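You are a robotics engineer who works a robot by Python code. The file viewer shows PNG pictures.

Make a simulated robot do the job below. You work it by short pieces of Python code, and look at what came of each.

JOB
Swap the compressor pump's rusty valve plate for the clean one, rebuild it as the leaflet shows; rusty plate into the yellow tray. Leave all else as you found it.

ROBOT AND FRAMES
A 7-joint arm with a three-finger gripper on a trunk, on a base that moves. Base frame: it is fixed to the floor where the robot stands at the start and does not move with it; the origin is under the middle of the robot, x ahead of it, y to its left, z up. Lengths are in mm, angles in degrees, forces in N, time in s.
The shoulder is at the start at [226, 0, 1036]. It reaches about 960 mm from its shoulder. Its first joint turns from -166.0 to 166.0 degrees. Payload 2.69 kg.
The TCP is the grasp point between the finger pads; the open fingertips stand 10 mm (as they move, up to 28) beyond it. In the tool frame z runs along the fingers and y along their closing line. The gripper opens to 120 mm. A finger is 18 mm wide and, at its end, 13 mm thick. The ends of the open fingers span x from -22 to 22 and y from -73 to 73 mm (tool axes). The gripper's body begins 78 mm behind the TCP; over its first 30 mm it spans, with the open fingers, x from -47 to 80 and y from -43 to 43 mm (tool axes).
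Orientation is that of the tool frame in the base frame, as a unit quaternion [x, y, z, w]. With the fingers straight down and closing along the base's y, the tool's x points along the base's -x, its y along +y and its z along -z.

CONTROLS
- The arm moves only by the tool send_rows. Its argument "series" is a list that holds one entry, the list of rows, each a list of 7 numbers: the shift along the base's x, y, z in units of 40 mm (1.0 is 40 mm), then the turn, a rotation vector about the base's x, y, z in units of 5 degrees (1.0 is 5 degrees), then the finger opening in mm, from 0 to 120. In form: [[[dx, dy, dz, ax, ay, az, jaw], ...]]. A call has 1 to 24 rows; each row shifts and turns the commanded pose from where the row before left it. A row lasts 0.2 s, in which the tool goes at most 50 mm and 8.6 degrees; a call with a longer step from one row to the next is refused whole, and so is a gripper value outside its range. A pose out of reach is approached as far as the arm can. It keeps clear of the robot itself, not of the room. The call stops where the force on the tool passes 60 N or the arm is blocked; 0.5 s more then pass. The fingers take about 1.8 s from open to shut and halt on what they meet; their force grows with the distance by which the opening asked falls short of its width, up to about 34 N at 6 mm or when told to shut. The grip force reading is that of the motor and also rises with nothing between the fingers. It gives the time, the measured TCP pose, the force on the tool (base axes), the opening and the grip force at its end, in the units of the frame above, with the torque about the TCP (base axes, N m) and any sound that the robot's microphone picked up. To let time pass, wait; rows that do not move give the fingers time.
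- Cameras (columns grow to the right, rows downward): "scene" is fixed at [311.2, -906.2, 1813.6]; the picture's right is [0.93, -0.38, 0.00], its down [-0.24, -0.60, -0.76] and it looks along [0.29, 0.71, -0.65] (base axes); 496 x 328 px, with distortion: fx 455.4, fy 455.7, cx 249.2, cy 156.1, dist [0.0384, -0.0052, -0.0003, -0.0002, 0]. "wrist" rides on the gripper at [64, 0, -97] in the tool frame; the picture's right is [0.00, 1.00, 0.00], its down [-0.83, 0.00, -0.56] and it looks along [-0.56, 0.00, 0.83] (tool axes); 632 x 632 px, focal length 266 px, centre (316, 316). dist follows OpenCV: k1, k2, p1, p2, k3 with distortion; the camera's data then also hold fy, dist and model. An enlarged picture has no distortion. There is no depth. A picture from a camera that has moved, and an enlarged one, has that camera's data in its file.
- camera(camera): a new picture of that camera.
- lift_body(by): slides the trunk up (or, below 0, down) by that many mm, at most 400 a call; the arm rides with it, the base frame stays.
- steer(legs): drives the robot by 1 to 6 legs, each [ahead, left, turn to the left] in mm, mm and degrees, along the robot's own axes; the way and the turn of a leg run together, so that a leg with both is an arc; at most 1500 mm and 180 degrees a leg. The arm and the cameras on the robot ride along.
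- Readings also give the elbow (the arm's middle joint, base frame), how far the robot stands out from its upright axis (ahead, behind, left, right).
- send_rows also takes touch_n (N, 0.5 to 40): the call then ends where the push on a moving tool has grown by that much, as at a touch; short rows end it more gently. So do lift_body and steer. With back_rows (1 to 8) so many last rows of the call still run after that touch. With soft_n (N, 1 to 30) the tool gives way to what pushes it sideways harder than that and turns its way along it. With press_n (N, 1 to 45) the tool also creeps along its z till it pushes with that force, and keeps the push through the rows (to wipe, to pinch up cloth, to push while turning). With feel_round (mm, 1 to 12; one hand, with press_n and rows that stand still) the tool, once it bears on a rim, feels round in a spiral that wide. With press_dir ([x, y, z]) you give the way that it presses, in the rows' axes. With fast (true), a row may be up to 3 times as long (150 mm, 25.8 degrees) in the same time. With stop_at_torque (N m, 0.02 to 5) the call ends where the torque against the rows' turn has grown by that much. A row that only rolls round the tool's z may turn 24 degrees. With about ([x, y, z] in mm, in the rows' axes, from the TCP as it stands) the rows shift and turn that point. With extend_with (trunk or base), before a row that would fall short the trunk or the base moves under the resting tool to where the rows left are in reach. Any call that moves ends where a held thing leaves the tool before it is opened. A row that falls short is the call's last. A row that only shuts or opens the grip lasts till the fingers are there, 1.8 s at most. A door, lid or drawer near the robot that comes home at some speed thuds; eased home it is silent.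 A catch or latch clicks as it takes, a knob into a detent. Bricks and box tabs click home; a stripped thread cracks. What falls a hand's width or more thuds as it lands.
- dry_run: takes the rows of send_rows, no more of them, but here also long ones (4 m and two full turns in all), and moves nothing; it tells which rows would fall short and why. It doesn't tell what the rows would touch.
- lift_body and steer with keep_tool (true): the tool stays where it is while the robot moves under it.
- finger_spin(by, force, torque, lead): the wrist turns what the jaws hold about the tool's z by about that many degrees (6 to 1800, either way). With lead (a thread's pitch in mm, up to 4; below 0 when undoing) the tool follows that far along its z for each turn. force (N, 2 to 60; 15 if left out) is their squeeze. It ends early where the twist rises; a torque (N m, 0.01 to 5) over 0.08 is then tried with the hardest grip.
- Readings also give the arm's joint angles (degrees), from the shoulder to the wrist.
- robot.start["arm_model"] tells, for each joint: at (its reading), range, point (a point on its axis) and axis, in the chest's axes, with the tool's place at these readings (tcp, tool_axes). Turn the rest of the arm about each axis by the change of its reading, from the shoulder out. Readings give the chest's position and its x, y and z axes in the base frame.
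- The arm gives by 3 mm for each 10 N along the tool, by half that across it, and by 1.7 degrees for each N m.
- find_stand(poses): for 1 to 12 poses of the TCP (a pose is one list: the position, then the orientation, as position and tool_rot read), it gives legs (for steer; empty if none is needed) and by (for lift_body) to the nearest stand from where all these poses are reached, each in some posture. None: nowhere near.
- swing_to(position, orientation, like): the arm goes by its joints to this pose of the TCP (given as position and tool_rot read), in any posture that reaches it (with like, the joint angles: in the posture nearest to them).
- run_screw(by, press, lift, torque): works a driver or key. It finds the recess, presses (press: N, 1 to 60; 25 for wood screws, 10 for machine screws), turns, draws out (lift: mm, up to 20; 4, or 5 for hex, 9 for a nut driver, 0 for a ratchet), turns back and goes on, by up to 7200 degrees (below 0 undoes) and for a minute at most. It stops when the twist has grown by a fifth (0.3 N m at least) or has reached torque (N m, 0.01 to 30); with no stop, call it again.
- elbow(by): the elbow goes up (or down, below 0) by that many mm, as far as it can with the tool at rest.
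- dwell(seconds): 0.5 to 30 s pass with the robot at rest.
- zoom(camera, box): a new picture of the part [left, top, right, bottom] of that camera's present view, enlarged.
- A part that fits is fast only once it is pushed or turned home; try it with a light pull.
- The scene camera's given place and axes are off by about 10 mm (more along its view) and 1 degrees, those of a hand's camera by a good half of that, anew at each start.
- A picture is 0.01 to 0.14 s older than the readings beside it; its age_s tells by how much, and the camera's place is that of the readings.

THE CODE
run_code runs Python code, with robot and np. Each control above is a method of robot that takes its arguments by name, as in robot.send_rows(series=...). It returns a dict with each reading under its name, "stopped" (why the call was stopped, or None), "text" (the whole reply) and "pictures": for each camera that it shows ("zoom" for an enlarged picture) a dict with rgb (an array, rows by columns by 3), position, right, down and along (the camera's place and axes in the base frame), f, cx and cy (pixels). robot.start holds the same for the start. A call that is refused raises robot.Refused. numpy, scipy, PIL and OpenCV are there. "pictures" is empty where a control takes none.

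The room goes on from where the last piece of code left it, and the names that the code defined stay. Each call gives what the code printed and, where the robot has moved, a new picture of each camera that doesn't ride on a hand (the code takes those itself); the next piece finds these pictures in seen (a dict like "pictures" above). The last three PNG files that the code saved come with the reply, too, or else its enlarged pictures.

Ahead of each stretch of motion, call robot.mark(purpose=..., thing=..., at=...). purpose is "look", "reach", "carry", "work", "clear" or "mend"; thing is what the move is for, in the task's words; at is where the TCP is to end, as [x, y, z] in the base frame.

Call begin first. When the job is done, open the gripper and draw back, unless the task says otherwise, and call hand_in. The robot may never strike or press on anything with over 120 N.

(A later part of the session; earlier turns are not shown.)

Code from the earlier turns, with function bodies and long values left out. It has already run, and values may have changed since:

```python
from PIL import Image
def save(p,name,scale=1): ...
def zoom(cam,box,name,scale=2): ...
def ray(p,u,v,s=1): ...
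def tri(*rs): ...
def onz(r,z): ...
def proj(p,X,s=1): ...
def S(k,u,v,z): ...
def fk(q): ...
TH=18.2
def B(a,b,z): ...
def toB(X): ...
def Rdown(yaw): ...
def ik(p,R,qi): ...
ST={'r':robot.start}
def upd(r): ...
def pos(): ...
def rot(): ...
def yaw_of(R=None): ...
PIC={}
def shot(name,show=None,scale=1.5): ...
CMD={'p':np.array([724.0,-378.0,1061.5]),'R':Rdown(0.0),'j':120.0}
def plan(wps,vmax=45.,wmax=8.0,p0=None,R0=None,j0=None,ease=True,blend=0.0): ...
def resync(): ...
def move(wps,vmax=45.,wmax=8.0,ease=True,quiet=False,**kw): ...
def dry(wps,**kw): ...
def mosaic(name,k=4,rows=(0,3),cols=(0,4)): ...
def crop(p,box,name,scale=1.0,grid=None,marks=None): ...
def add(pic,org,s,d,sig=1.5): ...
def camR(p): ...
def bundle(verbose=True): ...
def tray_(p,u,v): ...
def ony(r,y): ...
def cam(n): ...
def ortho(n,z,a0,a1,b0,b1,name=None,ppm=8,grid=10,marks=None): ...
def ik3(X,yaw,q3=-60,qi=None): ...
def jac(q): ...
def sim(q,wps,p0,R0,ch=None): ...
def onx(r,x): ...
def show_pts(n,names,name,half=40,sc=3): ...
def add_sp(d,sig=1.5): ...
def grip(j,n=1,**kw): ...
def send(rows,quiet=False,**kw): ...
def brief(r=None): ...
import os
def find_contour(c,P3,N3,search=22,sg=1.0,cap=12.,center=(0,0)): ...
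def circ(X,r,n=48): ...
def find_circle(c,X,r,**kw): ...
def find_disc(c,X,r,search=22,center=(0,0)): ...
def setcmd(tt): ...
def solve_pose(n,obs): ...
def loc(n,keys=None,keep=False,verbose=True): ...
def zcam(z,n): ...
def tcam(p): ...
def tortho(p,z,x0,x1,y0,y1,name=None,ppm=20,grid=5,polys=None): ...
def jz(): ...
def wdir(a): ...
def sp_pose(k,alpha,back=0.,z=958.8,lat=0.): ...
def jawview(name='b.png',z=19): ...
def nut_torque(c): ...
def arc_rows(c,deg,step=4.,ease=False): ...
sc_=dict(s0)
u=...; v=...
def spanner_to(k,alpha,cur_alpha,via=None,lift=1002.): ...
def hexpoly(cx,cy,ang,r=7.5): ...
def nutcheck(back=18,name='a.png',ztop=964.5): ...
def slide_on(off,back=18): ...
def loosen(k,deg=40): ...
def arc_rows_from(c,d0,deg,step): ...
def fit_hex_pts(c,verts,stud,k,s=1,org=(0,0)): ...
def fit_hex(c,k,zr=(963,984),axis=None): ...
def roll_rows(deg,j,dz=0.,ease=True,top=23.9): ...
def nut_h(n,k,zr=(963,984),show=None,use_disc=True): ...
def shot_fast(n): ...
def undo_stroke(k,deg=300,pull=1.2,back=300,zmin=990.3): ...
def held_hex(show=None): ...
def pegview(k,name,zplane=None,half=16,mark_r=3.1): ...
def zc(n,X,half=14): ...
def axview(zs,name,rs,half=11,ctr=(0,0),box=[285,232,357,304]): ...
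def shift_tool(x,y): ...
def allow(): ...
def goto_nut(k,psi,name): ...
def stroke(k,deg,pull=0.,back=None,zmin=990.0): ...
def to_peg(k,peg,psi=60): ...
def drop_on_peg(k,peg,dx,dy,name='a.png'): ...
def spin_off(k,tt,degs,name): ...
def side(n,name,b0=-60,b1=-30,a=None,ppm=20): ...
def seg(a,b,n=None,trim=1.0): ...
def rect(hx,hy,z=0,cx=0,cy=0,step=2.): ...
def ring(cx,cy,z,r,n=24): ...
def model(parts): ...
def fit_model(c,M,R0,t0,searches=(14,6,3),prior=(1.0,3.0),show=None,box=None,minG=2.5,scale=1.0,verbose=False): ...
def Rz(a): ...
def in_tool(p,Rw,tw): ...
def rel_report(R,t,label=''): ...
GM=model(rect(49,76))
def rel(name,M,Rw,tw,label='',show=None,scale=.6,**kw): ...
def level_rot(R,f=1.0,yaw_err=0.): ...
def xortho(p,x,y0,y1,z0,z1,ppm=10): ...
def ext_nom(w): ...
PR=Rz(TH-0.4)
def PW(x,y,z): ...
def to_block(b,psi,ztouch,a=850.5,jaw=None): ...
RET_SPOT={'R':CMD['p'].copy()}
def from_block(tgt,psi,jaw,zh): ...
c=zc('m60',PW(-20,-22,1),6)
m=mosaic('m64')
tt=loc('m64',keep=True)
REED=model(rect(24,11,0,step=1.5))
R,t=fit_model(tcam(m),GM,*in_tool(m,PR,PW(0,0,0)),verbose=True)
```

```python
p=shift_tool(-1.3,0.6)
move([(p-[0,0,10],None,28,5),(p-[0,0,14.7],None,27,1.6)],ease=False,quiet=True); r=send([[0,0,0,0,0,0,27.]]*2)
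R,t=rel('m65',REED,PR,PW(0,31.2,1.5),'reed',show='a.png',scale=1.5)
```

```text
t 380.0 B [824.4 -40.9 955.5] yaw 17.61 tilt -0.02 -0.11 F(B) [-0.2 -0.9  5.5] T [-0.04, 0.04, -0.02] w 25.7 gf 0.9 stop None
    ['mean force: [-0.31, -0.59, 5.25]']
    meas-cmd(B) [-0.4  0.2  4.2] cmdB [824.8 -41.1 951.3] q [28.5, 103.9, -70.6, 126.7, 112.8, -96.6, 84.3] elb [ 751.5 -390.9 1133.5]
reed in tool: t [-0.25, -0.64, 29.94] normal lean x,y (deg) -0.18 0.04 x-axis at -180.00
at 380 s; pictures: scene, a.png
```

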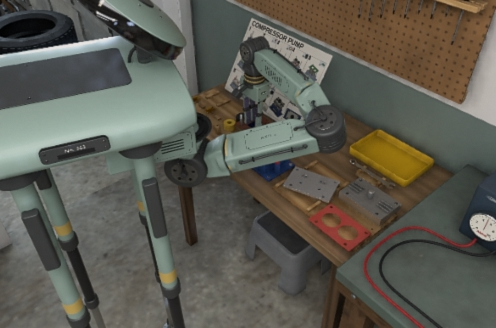

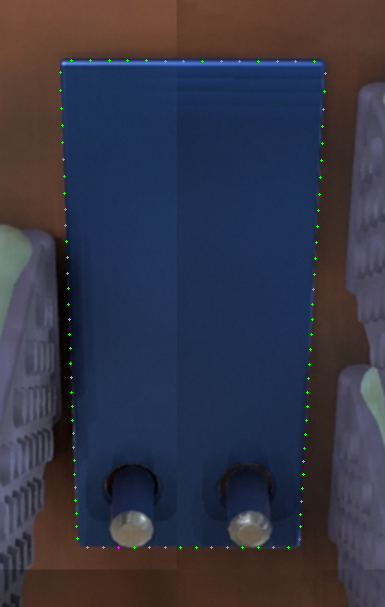

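```python
r=send([[0,0,0,0,0,0,20.],[0,0,0,0,0,0,20.]])
R,t=rel('m66',REED,PR,PW(0,31.2,1.5),'reed',show='a.png',scale=1.5)
robot.mark(purpose='carry',thing='left reed',at=list(B(853,304,842)))
if r['grip_width']>21:
    send([[0,0,2/40,0,0,0,20.],[0,0,2/40,0,0,0,20.],[0,0,3/40,0,0,0,20.],[0,0,0,0,0,0,20.]])
    m=mosaic('m67'); R2,t2=fit_model(tcam(m),REED,R,t,searches=(20,10,4,3),show='b.png',scale=1.5,verbose=True); rel_report(R2,t2,'reed')
```

```text
t 380.8 B [824.7 -41.5 955.9] yaw 17.61 tilt 0.09 -0.13 F(B) [ 0.5 -0.6  6.6] T [0.02, -0.04, 0.0] w 19.0 gf 0.0 stop None
    ['mean force: [0.63, -0.95, 6.29]']
    meas-cmd(B) [-0.1 -0.4  4.6] cmdB [824.8 -41.1 951.3] q [28.5, 103.9, -70.5, 126.7, 112.8, -96.7, 84.3] elb [ 751.5 -390.9 1133.5]
reed in tool: t [-1.94, -0.6, 35.58] normal lean x,y (deg) 4.59 0.85 x-axis at -179.47
at 381 s; pictures: scene, a.png
```

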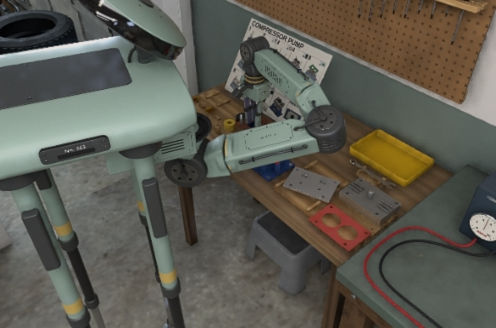

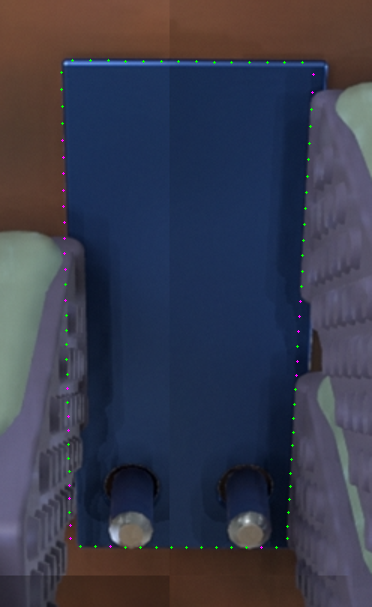

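```python
for n in('m65','m66'): loc(n)
ims=[]
for n in('m3','m35','m38','m41','m4','m8','m64','m65','m66'):
    p=PIC[n]; w=p['w']; z=ext_nom(w); im=xortho(p,22,w/2-4,w/2+16,z-16,z+8,ppm=14).copy()
    im[16*14,::3]=(255,255,0); im[::3,4*14]=(255,255,0); ims.append(im)
Image.fromarray(np.vstack([np.hstack(ims[:5]),np.hstack(ims[4:])])).save('a.png')
sc=cam('s_pump'); u,v=proj(sc_,pos()-[0,0,25]); print(u,v)
zoom('scene',[int(u-16),int(v-11),int(u+17),int(v+11)],'b.png',2) and None
z=robot.zoom(camera='wrist',box=[270,225,370,325])['pictures']['zoom']; save(z,'c.png',1.5)
```

```text
m65 true [824.96, -41.15, 955.06] yaw 17.66 true-cmd [0.16, -0.04, 3.76] true-meas [ 0.6 -0.2 -0.4] {'sNL': [-0.4, 0.5], 'sNR': [0.2, -0.8], 'post': [0.5, -0.3], 'phNL': [-0.1, 0.6], 'phFR': [-0.2, 0.1]}
m66 true [825.26, -41.64, 955.56] yaw 17.63 true-cmd [0.46, -0.53, 4.26] true-meas [ 0.6 -0.2 -0.3] {'sNL': [0.1, 0.4], 'sNR': [0.2, -0.1], 'sFR': [-0.8, -0.5], 'post': [0.1, -0.4], 'phNL': [0.0, 0.6], 'phFR': [0.1, -0.2]}
Traceback (most recent call last):
  File "code98", line 6, in <module>
    Image.fromarray(np.vstack([np.hstack(ims[:5]),np.hstack(ims[4:])])).save('a.png')
                    ~~~~~~~~~^^^^^^^^^^^^^^^^^^^^^^^^^^^^^^^^^^^^^^^^^
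ValueError: all the input array dimensions except for the concatenation axis must match exactly, but along dimension 1, the array at index 0 has size 1399 and the array at index 1 has size 1400
at 381 s; pictures: none, as the robot has not moved
```

```python
ims=[i[:335,:279] for i in ims]
Image.fromarray(np.vstack([np.hstack(ims[:5]),np.hstack(ims[4:])])).save('a.png')
sc=cam('s_pump'); u,v=proj(sc_,pos()-[0,0,25]); print(u,v)
zoom('scene',[int(u-16),int(v-11),int(u+17),int(v+11)],'b.png',2) and None
z=robot.zoom(camera='wrist',box=[270,225,370,325])['pictures']['zoom']; save(z,'c.png',1.5)
```

```text
254.57080421706672 122.40655692596599
at 381 s; pictures: a.png, b.png, c.png
```

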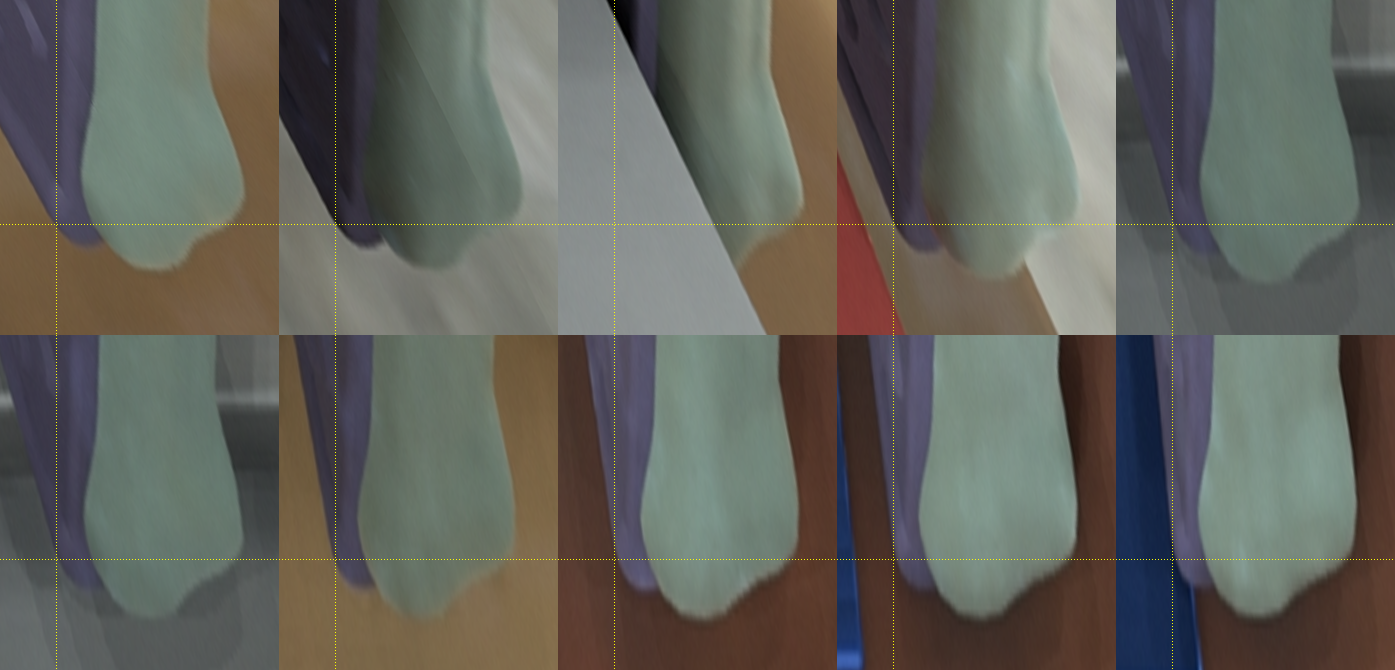

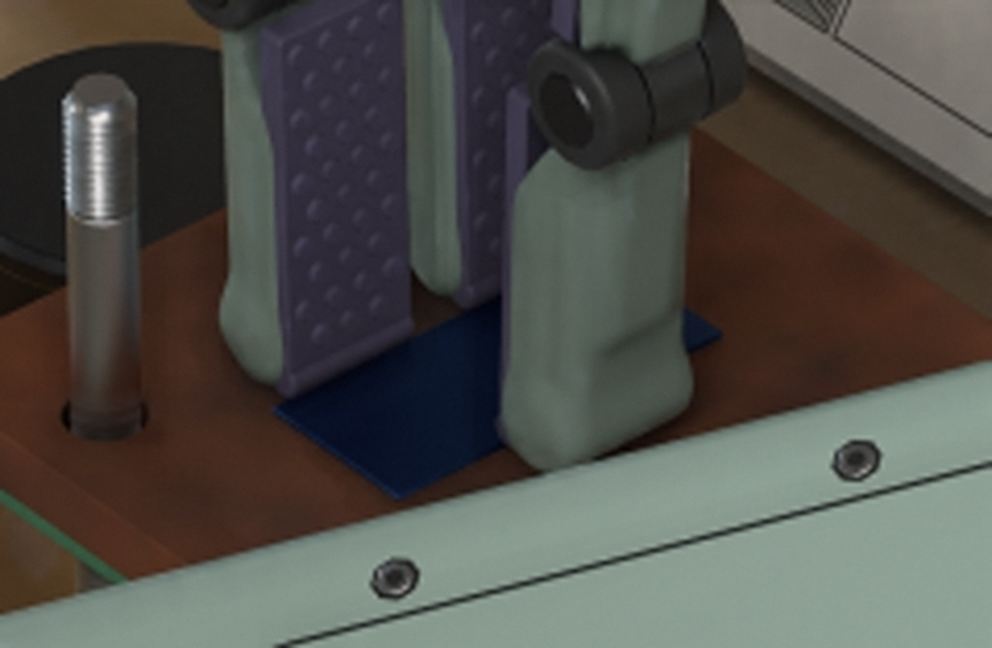

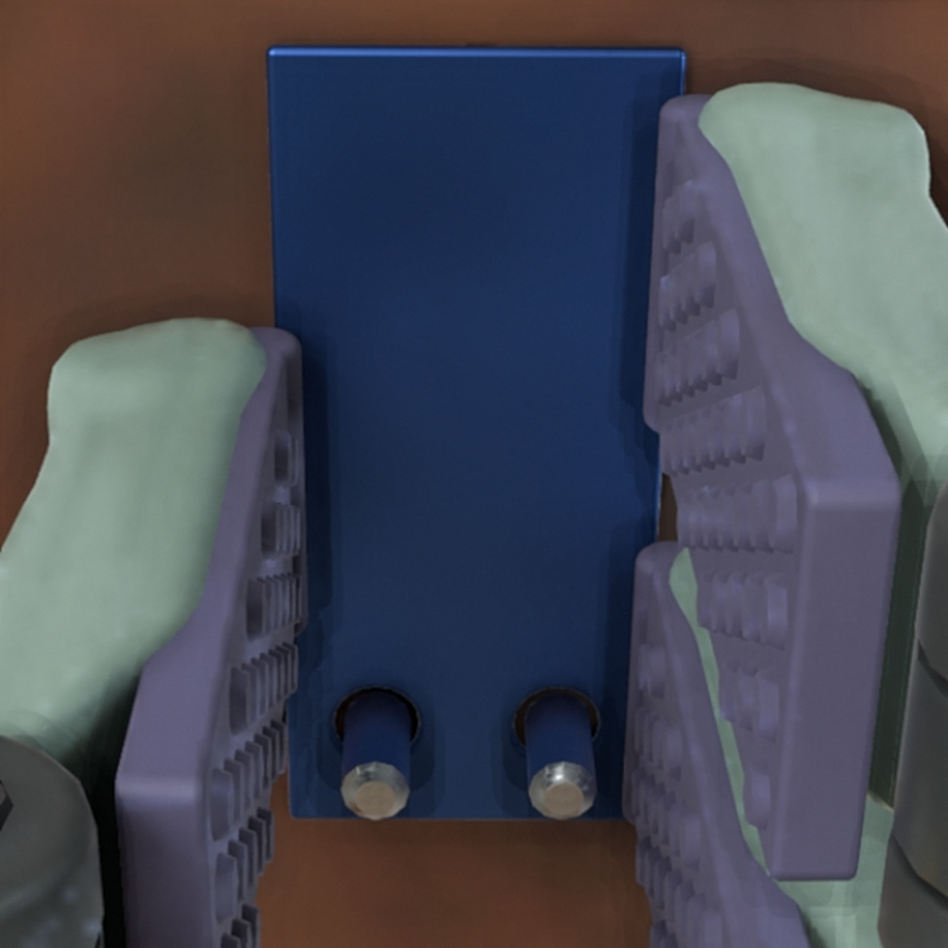

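```python
robot.mark(purpose='mend',thing='left reed',at=list(pos()))
F0=np.array([0.63,-0.95,6.29])
d=CMD['R'].apply([1,0,0])
r=send([[*(d*1.25/40),0,0,0,20.]]*2+[[0,0,0,0,0,0,20.]]*3)
import re
def meanF():
    mm=re.search(r'mean force: \[(.*?)\]',ST['r']['text']); return np.array([float(x) for x in mm.group(1).split(',')]) if mm else np.array(ST['r']['wrist_force'])
print('tool axes',np.round(CMD['R'].inv().apply(meanF()),2).tolist())
m=mosaic('m67'); loc('m67')
z=robot.zoom(camera='wrist',box=[270,225,370,325])['pictures']['zoom']; save(z,'c.png',1.2)
```

```text
t 381.9 B [822.9 -40.5 956.5] yaw 17.72 tilt 0.23 -0.04 F(B) [ 1.6 -0.7  5. ] T [0.0, -0.05, 0.0] w 19.6 gf 0.0 stop None
    ['mean force: [2.38, 0.75, 5.88]']
    meas-cmd(B) [0.6 0.5 5.2] cmdB [822.3 -41.1 951.3] q [28.7, 103.9, -70.4, 127.0, 112.9, -96.6, 84.5] elb [ 750.7 -389.  1134.6]
tool axes [-2.5, -0.01, -5.88]
m67 true [823.61, -41.47, 955.52] yaw 17.66 true-cmd [1.3, -0.38, 4.22] true-meas [ 0.7 -0.9 -1. ] {'sNL': [-0.3, 0.7], 'sNR': [-0.4, -1.1], 'sFR': [0.9, 0.2], 'post': [-0.0, -0.1], 'phNL': [0.1, 0.5], 'phFR': [-0.0, -0.4]}
at 382 s; pictures: scene, c.png
```

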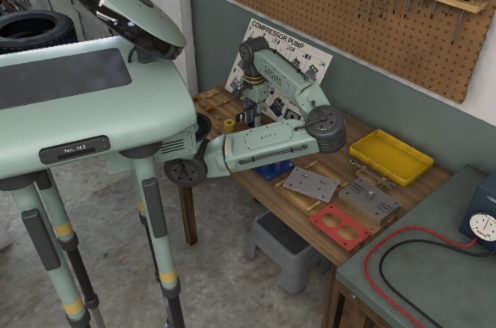

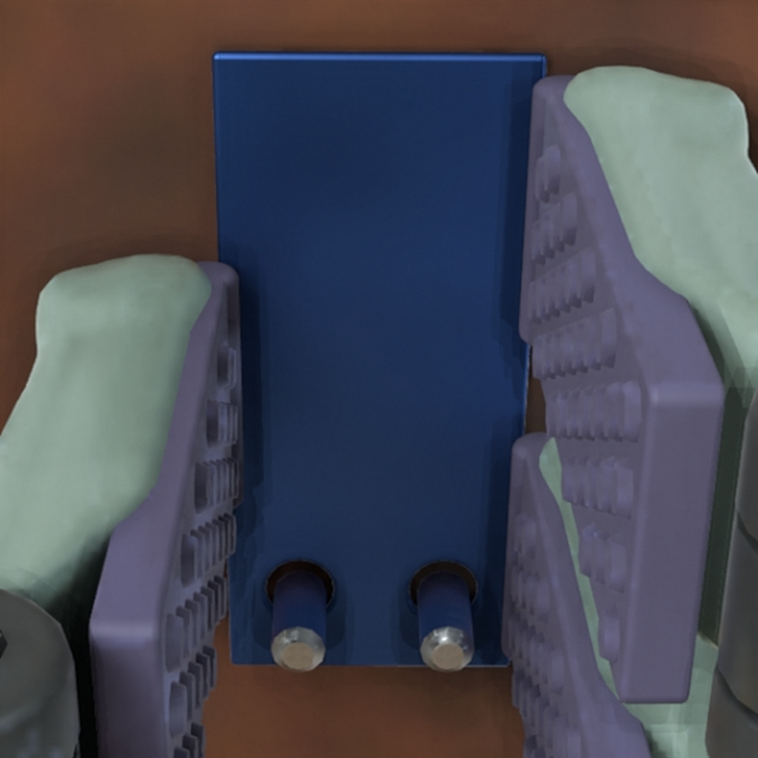

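```python
d=CMD['R'].apply([-1,0,0])
send([[*(d*1.6/40+[0,0,2.5/40]),0,0,0,27.],[0,0,-2.5/40,0,0,0,27.],[0,0,-2.5/40,0,0,0,27.],[0,0,-2.5/40,0,0,0,27.],[0,0,0,0,0,0,27.],[0,0,0,0,0,0,27.]])
m=mosaic('m68'); loc('m68'); R,t=fit_model(tcam(m),REED,*in_tool(m,PR,PW(-0.8,31.2,1.0)),verbose=True); rel_report(R,t,'reed')
r=send([[0,0,0,0,0,0,20.5]]*3)
m=mosaic('m69'); loc('m69')
z=robot.zoom(camera='wrist',box=[270,225,370,325])['pictures']['zoom']; save(z,'c.png',1.2)
```

```text
t 383.2 B [824.3 -39.9 955.4] yaw 17.72 tilt 0.23 -0.04 F(B) [ 1.6 -1.  18.8] T [-0.11, 0.11, 0.01] w 26.3 gf 0.0 stop None
    ['mean force: [1.65, -0.14, 17.97]']
    meas-cmd(B) [0.4 1.2 9.1] cmdB [823.9 -41.1 946.3] q [28.4, 103.8, -70.6, 126.8, 112.6, -96.6, 84.5] elb [ 755.2 -391.8 1136.7]
m68 true [824.0, -40.5, 955.09] yaw 17.66 true-cmd [0.09, 0.61, 8.79] true-meas [-0.3 -0.6 -0.3] {'sNR': [-0.0, 0.1], 'sFR': [-0.2, -0.1], 'post': [-0.0, 0.1], 'phNL': [-0.1, 0.3], 'phFR': [0.2, -0.5]}
edges 92 of 92 inl 87 med 0.26
reed in tool: t [-0.32, -1.53, 29.88] normal lean x,y (deg) -0.49 0.25 x-axis at -179.86
t 384.4 B [824.  -40.1 955.4] yaw 17.61 tilt 0.36 0.06 F(B) [-0.3 -0.6 17.3] T [-0.02, 0.09, -0.04] w 20.0 gf 0.0 stop None
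    ['mean force: [0.99, -1.14, 17.81]']
    meas-cmd(B) [0.1 1.  9.1] cmdB [823.9 -41.1 946.3] q [28.5, 103.9, -70.5, 127.0, 112.6, -96.5, 84.7] elb [ 752.2 -389.3 1134. ]
m69 true [823.77, -40.6, 955.06] yaw 17.55 true-cmd [-0.13, 0.5, 8.76] true-meas [-0.2 -0.5 -0.3] {'sNL': [-0.3, 0.0], 'sNR': [0.4, -0.0], 'sFR': [-0.4, 0.1], 'post': [0.4, -0.1], 'phNL': [-0.3, 0.3], 'phFR': [-0.2, -0.3]}
at 384 s; pictures: scene, c.png
```

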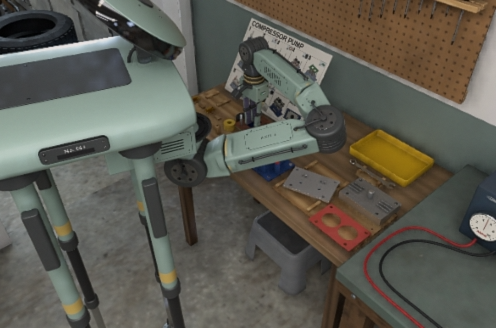

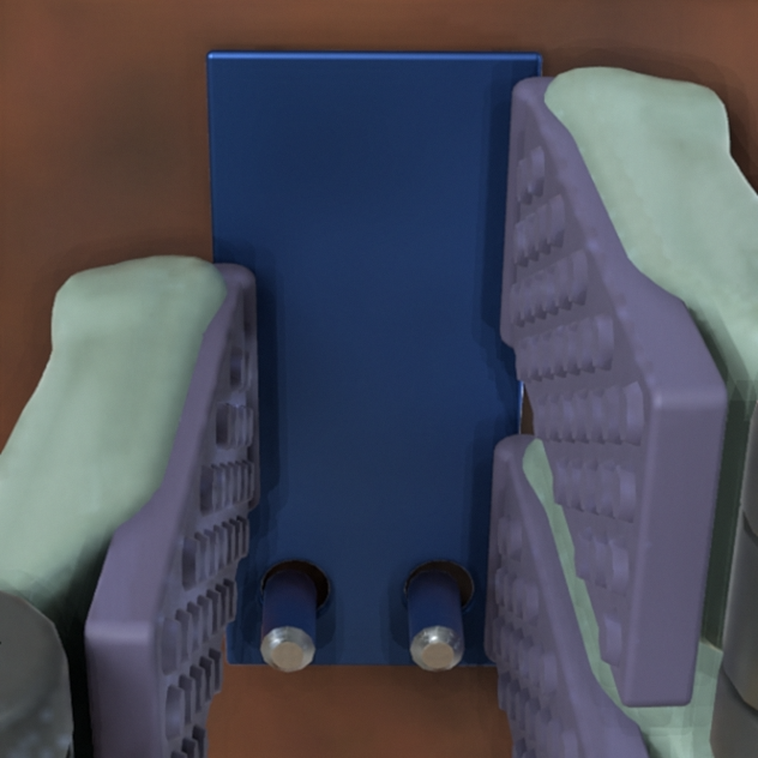

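```python
ims=[]
for n in('m64','m65','m66','m68','m69'):
    p=PIC[n]; w=p['w']; z=ext_nom(w); im=xortho(p,22,w/2-5,w/2+15,z-42,z+8,ppm=12).copy()
    im[42*12,::3]=(255,255,0); im[::3,5*12]=(255,255,0); ims.append(im[:599,:239])
Image.fromarray(np.hstack(ims)).save('a.png')
ims=[]
for z in(924.7,926.0):
    row=[]
    for n in('m41','m54','m60','m3'):
        if n=='m3': continue
        ortho(n,z,796,808,-57,-45,'t.png',30,1); row.append(np.array(Image.open('t.png'))[:359,:359])
    ims.append(np.hstack(row))
Image.fromarray(np.vstack(ims)).save('b.png'); os.remove('t.png')
for n in('m41','m54','m60'): print(n,toB(cam(n)['position']))
z=robot.zoom(camera='wrist',box=[300,283,342,325])['pictures']['zoom']; save(z,'c.png',1.3)
```

```text
m41 [ 826.1 -134.5 1064.1]
m54 [ 761.8 -105.8 1082.6]
m60 [ 761.4  -42.9 1083.5]
at 384 s; pictures: a.png, b.png, c.png
```

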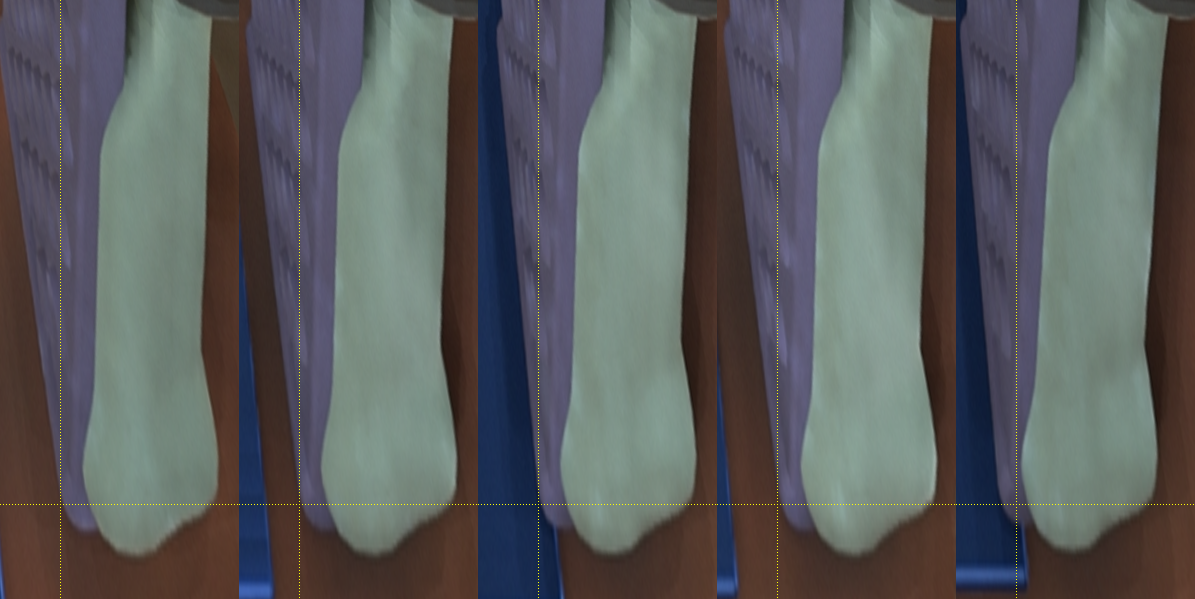

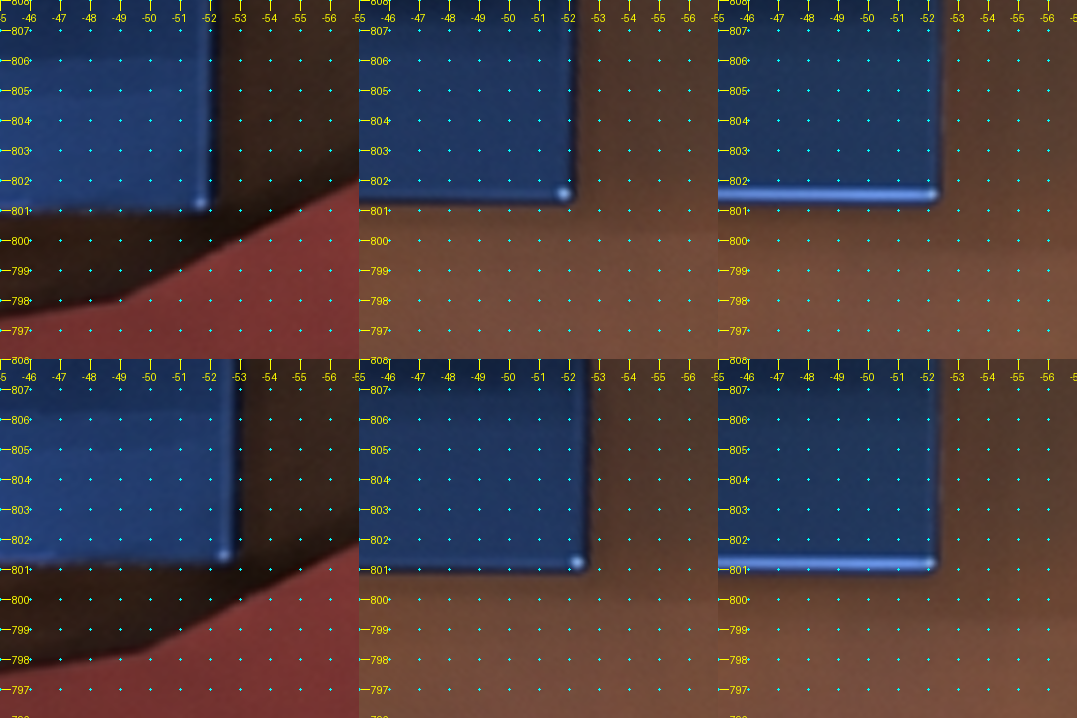

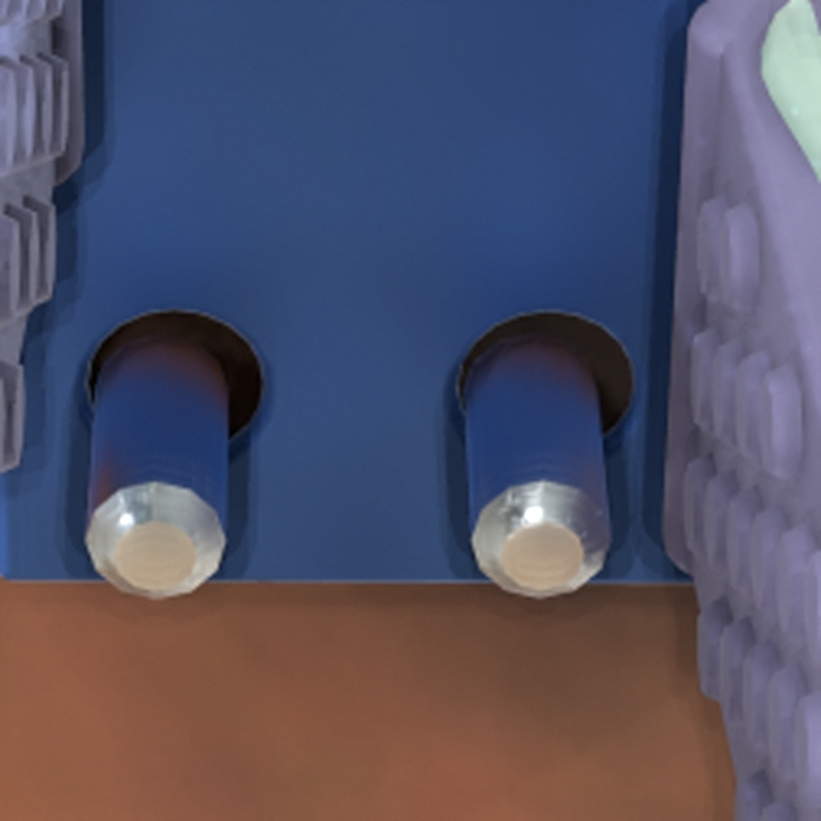

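```python
setcmd(CMD['p']+B(0,0.3,2.3))
robot.mark(purpose='mend',thing='left reed',at=list(B(873.5,-47.5,953)))
c=toB(CMD['p'])
move([(B(c[0],c[1],958),None,None,6),(B(c[0],c[1],969),None,None,8),(B(873.5,-47.5,969),None,4,20),(B(873.5,-47.5,957),None,4,8),(B(873.5,-47.5,953),None,4,2)],ease=False,quiet=True)
send([[0,0,0,0,0,0,4.]]*2)
m=mosaic('m70'); loc('m70'); R,t=fit_model(tcam(m),REED,*in_tool(m,PR,PW(-0.6,31.2,0.9)),verbose=True); rel_report(R,t,'reed')
def look(name,box=[260,150,380,270],s=1.4):
    z=robot.zoom(camera='wrist',box=box)['pictures']['zoom']; save(z,name,s); return z
look('a.png',[255,130,385,260]);
```

```text
t 387.2 B [874.1 -47.6 953.7] yaw 17.49 tilt 0.00 0.00 F(B) [0.1 0.6 1.3] T [0.03, 0.0, 0.04] w 4.2 gf 0.1 stop None
    ['mean force: [0.9, 0.58, 0.87]']
    meas-cmd(B) [ 0.6 -0.1  0.7] cmdB [873.5 -47.5 953. ] q [27.1, 103.1, -73.3, 119.0, 109.7, -97.7, 77.6] elb [ 761.8 -383.5 1127.8]
m70 true [873.8, -47.92, 953.52] yaw 17.52 true-cmd [0.3, -0.42, 0.52] true-meas [-0.3 -0.3 -0.2] {'sFR': [-0.1, -0.2], 'sFL': [-0.1, 0.3], 'post': [-0.1, -0.3], 'phNL': [-0.2, -0.1], 'portL': [0.3, 0.2]}
edges 92 of 92 inl 92 med 0.22
reed in tool: t [49.32, 6.14, 28.88] normal lean x,y (deg) 0.93 -0.32 x-axis at -179.79
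at 387 s; pictures: scene, a.png
```

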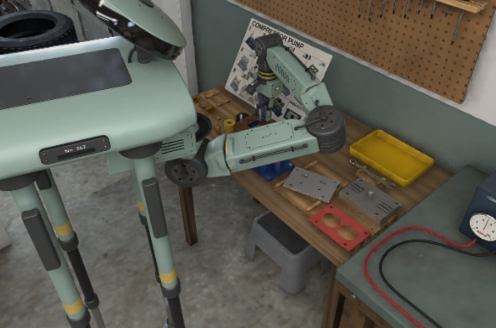

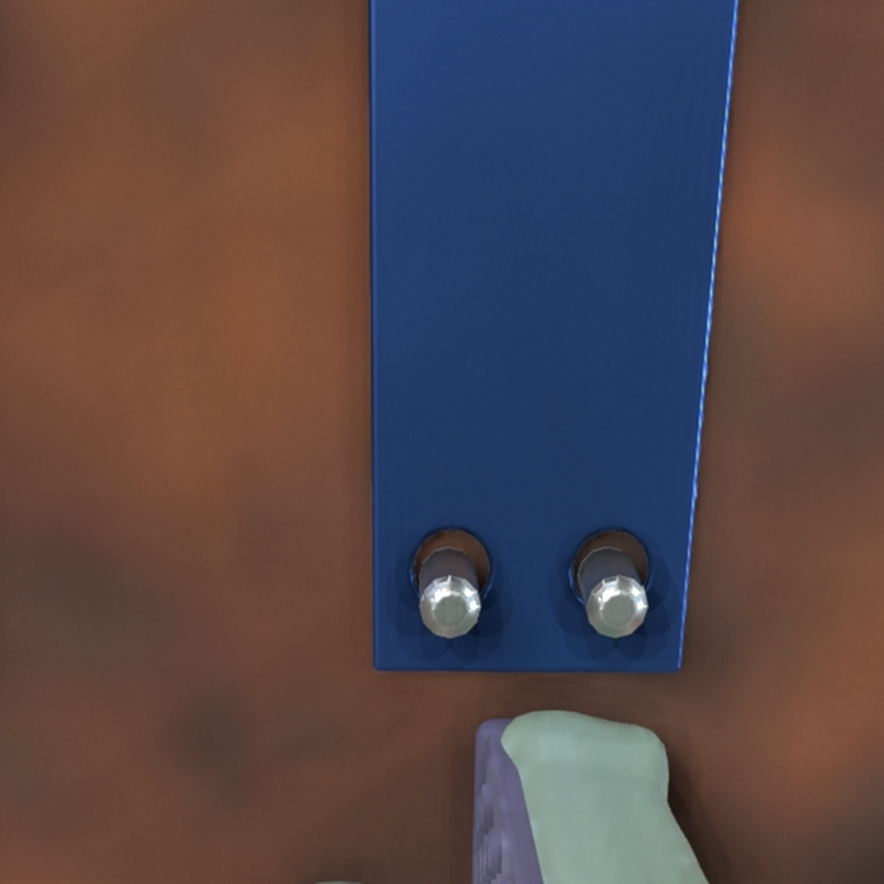

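```python
import inspect
print(CMD['p'], toB(CMD['p']), CMD['j'])
r=robot.camera(camera='wrist')
from PIL import Image
Image.fromarray(r['pictures']['wrist']['rgb']).resize((1264,1264),Image.LANCZOS).save('w.png')
```

```text
[844.6 227.7 953. ] [873.5 -47.5 953. ] 4.0
at 387 s; pictures: w.png
```

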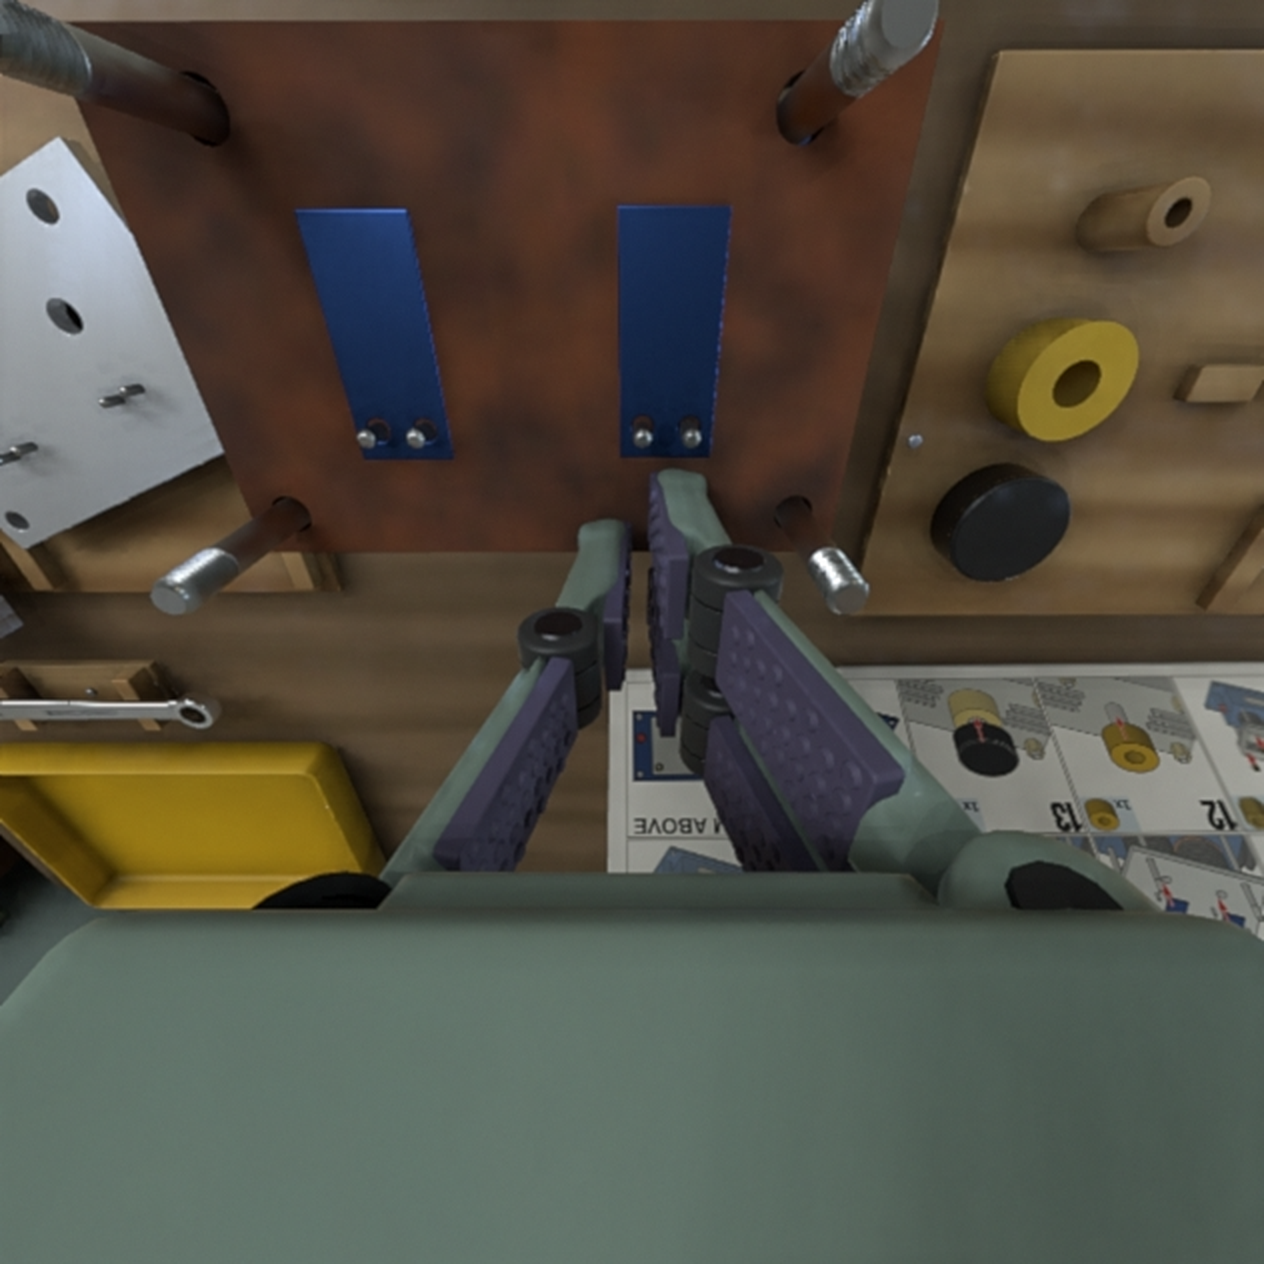

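```python
c=toB(CMD['p'])
robot.mark(purpose='work',thing='left reed (raise its pin end)',at=B(c[0]-5,c[1],c[2]).tolist())
move([(B(c[0]-5.2,c[1],c[2]),None,None,1.3)],ease=False,touch_n=8)
print(meanF())
mosaic('m71'); tt=loc('m71')
crop(PIC['m71'],(1100,300,1700,1200),'a.png',1.3)
```

```text
t 388.3 B [870.3 -47.2 953.6] yaw 17.49 tilt 0.11 -0.02 F(B) [2.9 0.8 3.4] T [0.04, -0.01, -0.04] w 4.2 gf 0.0 stop None
    meas-cmd(B) [2.  0.3 0.6] cmdB [868.3 -47.5 953. ] q [27.3, 103.1, -73.1, 119.6, 109.8, -97.7, 78.1] elb [ 760.  -386.8 1130.7]
[2.5 1.7 3.4]
m71 true [870.55, -47.57, 953.62] yaw 17.52 true-cmd [2.25, -0.07, 0.62] true-meas [ 0.3 -0.4  0. ] {'sFR': [0.0, -0.4], 'sFL': [-0.2, 0.5], 'post': [-0.1, -0.2], 'phNL': [-0.5, -0.2], 'portL': [0.6, 0.4]}
at 388 s; pictures: scene, a.png
```

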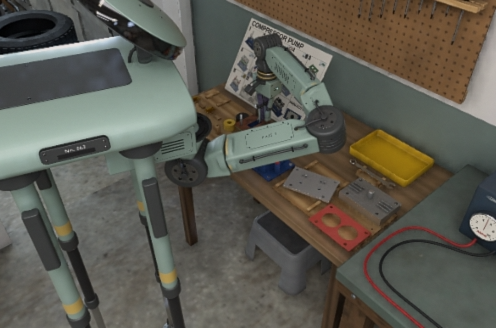

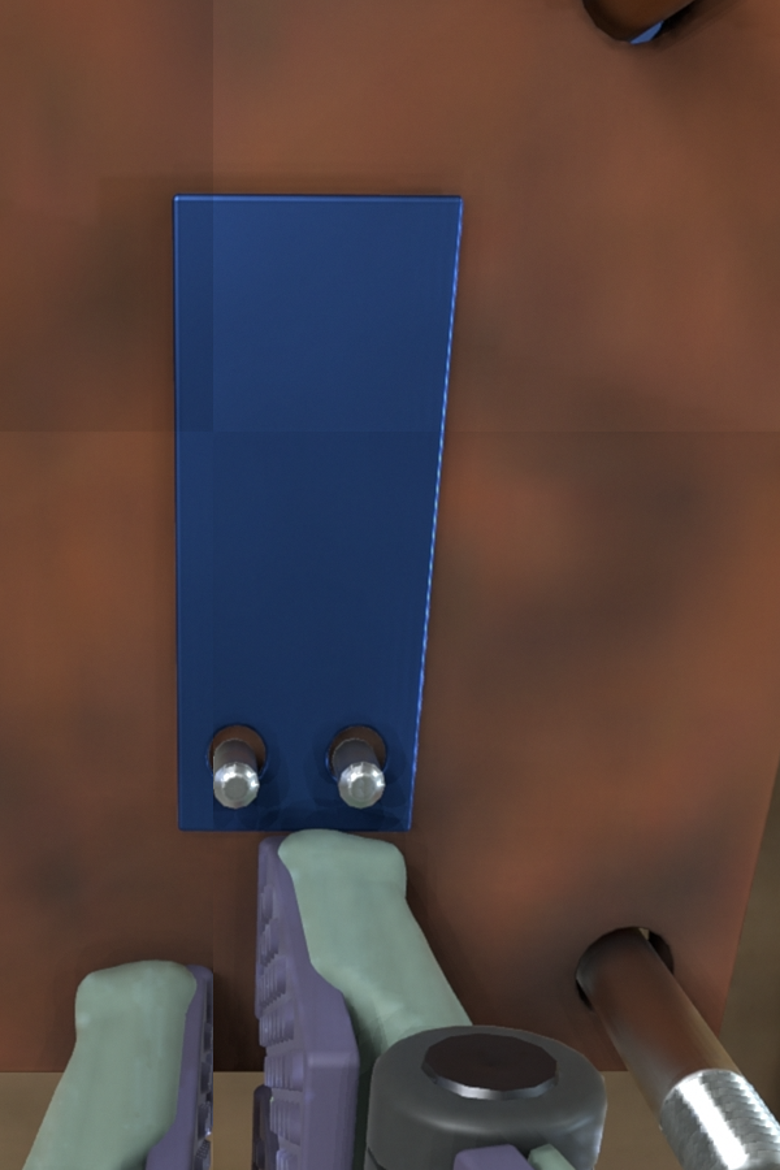

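```python
c=toB(CMD['p'])
move([(B(c[0]-2.5,c[1],c[2]),None,None,1.25),(B(c[0]-2.5,c[1],c[2]),None,None)],ease=False)
print(meanF())
mosaic('m72'); tt=loc('m72')
crop(PIC['m72'],(1150,750,1550,1100),'a.png',2.5)
```

```text
t 388.9 B [869.5 -47.  955.5] yaw 17.25 tilt 0.24 0.07 F(B) [8.7 1.  2.7] T [0.08, -0.16, -0.07] w 4.2 gf 0.3 stop None
    meas-cmd(B) [3.7 0.5 2.5] cmdB [865.8 -47.5 953. ] q [27.5, 103.1, -72.9, 119.9, 109.7, -97.6, 78.4] elb [ 759.8 -387.1 1128.7]
[7.9 3.7 2.7]
m72 true [869.7, -47.55, 953.63] yaw 17.45 true-cmd [3.9, -0.05, 0.63] true-meas [ 0.2 -0.5 -1.9] {'sNL': [0.8, 0.5], 'sFR': [-0.7, 0.1], 'sFL': [-1.2, -0.7], 'post': [-0.1, -0.7], 'phNL': [-0.1, 0.0], 'portL': [0.5, 0.5]}
at 389 s; pictures: scene, a.png
```

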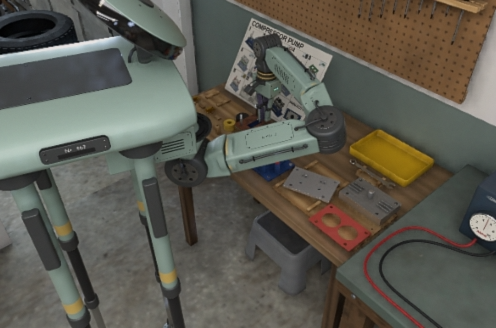

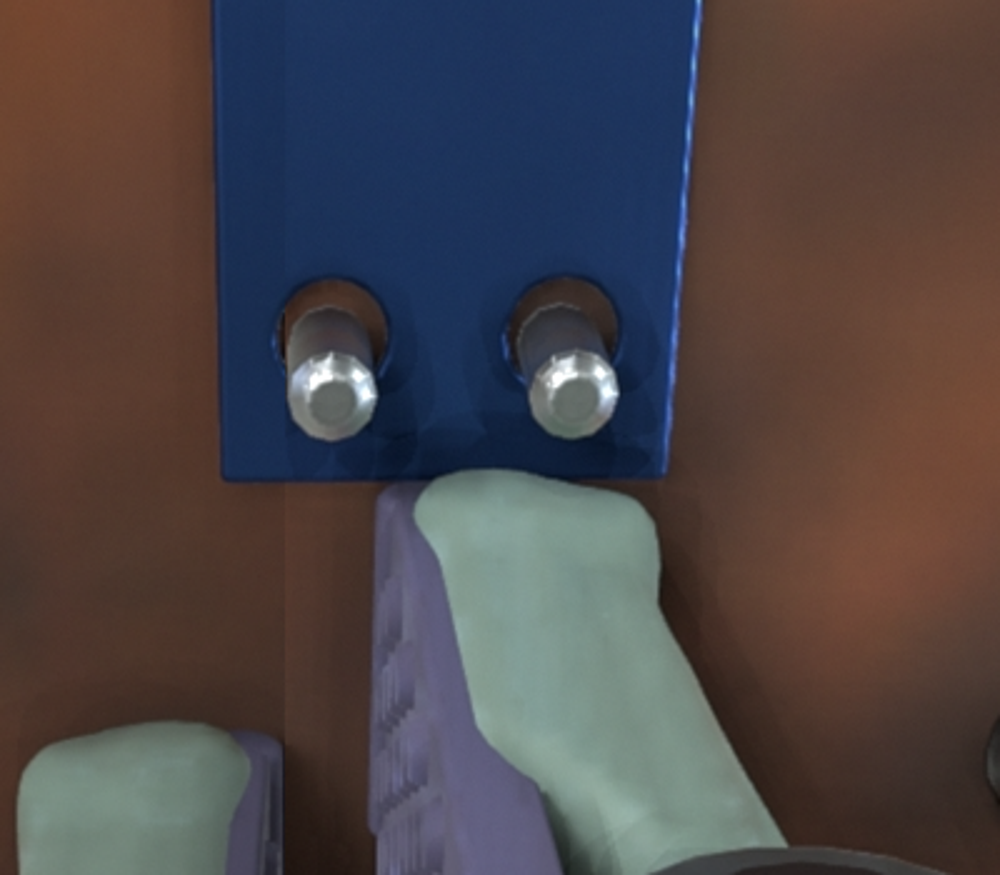

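```python
c=toB(CMD['p'])
robot.mark(purpose='work',thing='left reed (raise its pin end)',at=B(c[0],c[1],c[2]+4.5).tolist())
move([(B(c[0],c[1],c[2]+4.5),None,None,1.5),(B(c[0],c[1],c[2]+4.5),None,None)],ease=False)
print(meanF())
mosaic('m73'); tt=loc('m73')
crop(PIC['m73'],(1100,300,1700,1200),'a.png',1.3)
```

```text
t 389.8 B [868.9 -48.6 956.1] yaw 17.36 tilt 0.68 -0.11 F(B) [ 8.1  0.6 -1.4] T [0.09, -0.24, -0.1] w 4.2 gf 0.1 stop None
    meas-cmd(B) [ 3.1 -1.1 -1.4] cmdB [865.8 -47.5 957.5] q [27.6, 103.3, -72.5, 120.1, 109.8, -97.8, 78.5] elb [ 762.6 -388.5 1129.5]
[ 7.5  3.1 -1.4]
m73 true [869.26, -48.14, 956.04] yaw 17.39 true-cmd [3.46, -0.64, -1.46] true-meas [ 0.4  0.5 -0.1] {'sNL': [-0.1, 1.0], 'sFR': [-1.0, -0.6], 'sFL': [0.6, -0.6], 'post': [0.5, -0.7], 'phNL': [-0.2, 0.1], 'phFR': [-0.2, -0.2], 'portL': [0.4, 0.4]}
at 390 s; pictures: scene, a.png
```

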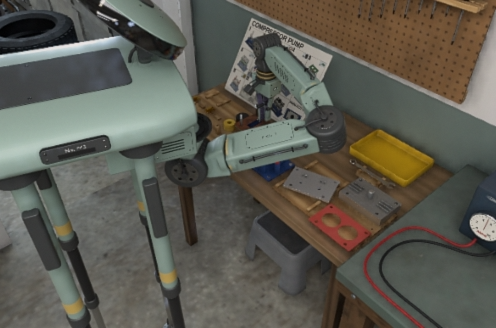

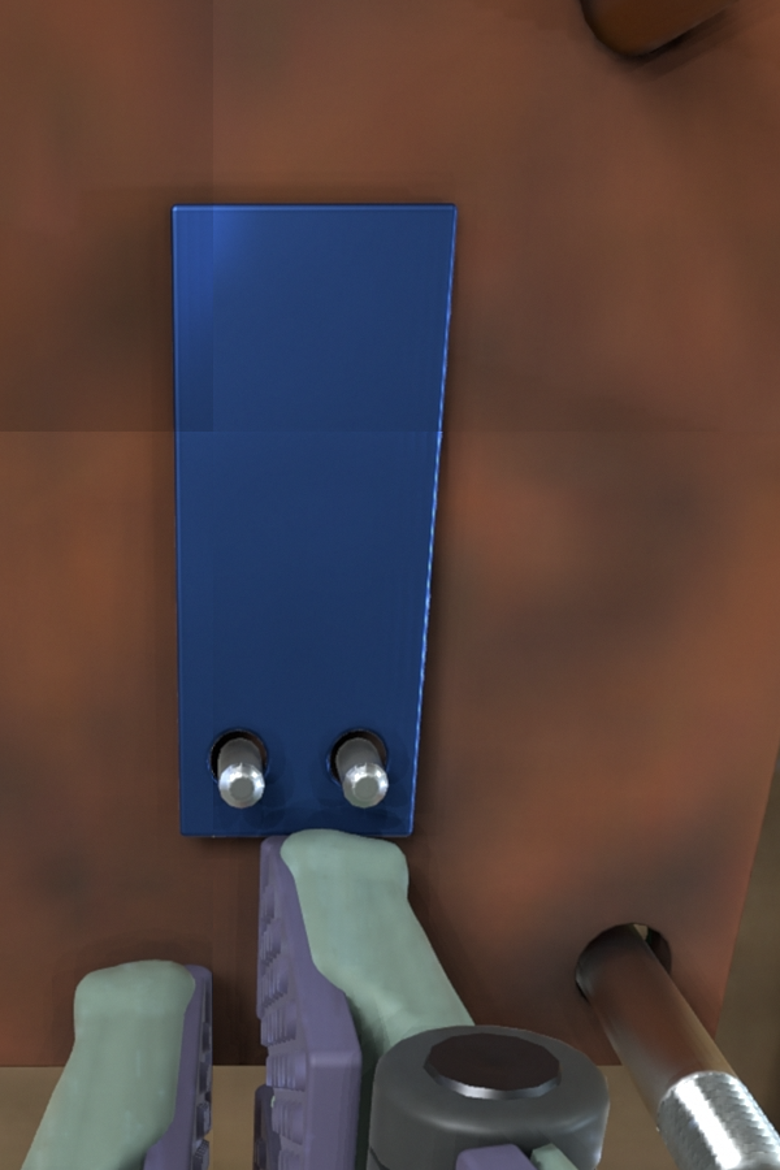

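```python
c=toB(CMD['p'])
robot.mark(purpose='work',thing='left reed (raise its pin end onto the pin tops)',at=B(c[0],c[1],964.5).tolist())
move([(B(c[0],c[1],962),None,None,1.5),(B(c[0],c[1],964.0),None,None,0.4),(B(c[0],c[1],964.0),None,None)],ease=False)
print(meanF())
mosaic('m74'); tt=loc('m74')
crop(PIC['m74'],(1100,300,1700,1200),'a.png',1.3)
```

```text
t 391.5 B [869.4 -48.  962.4] yaw 17.36 tilt 0.56 -0.09 F(B) [ 8.7  0.4 -1.4] T [0.1, -0.27, -0.07] w 4.2 gf 0.3 stop None
    meas-cmd(B) [ 3.6 -0.5 -1.6] cmdB [865.8 -47.5 964. ] q [27.5, 103.7, -71.9, 119.7, 110.5, -98.3, 78.4] elb [ 760.1 -387.5 1134.5]
[ 8.1  3.1 -1.4]
m74 true [868.73, -48.0, 962.18] yaw 17.42 true-cmd [2.93, -0.5, -1.82] true-meas [-0.7  0.  -0.2] {'sNL': [0.0, -0.2], 'sFR': [0.0, 0.4], 'sFL': [-0.1, -0.0], 'post': [-0.3, -0.0], 'phNL': [-0.3, -0.0], 'phFR': [0.2, -0.6], 'portL': [0.4, 0.2]}
at 392 s; pictures: scene, a.png
```

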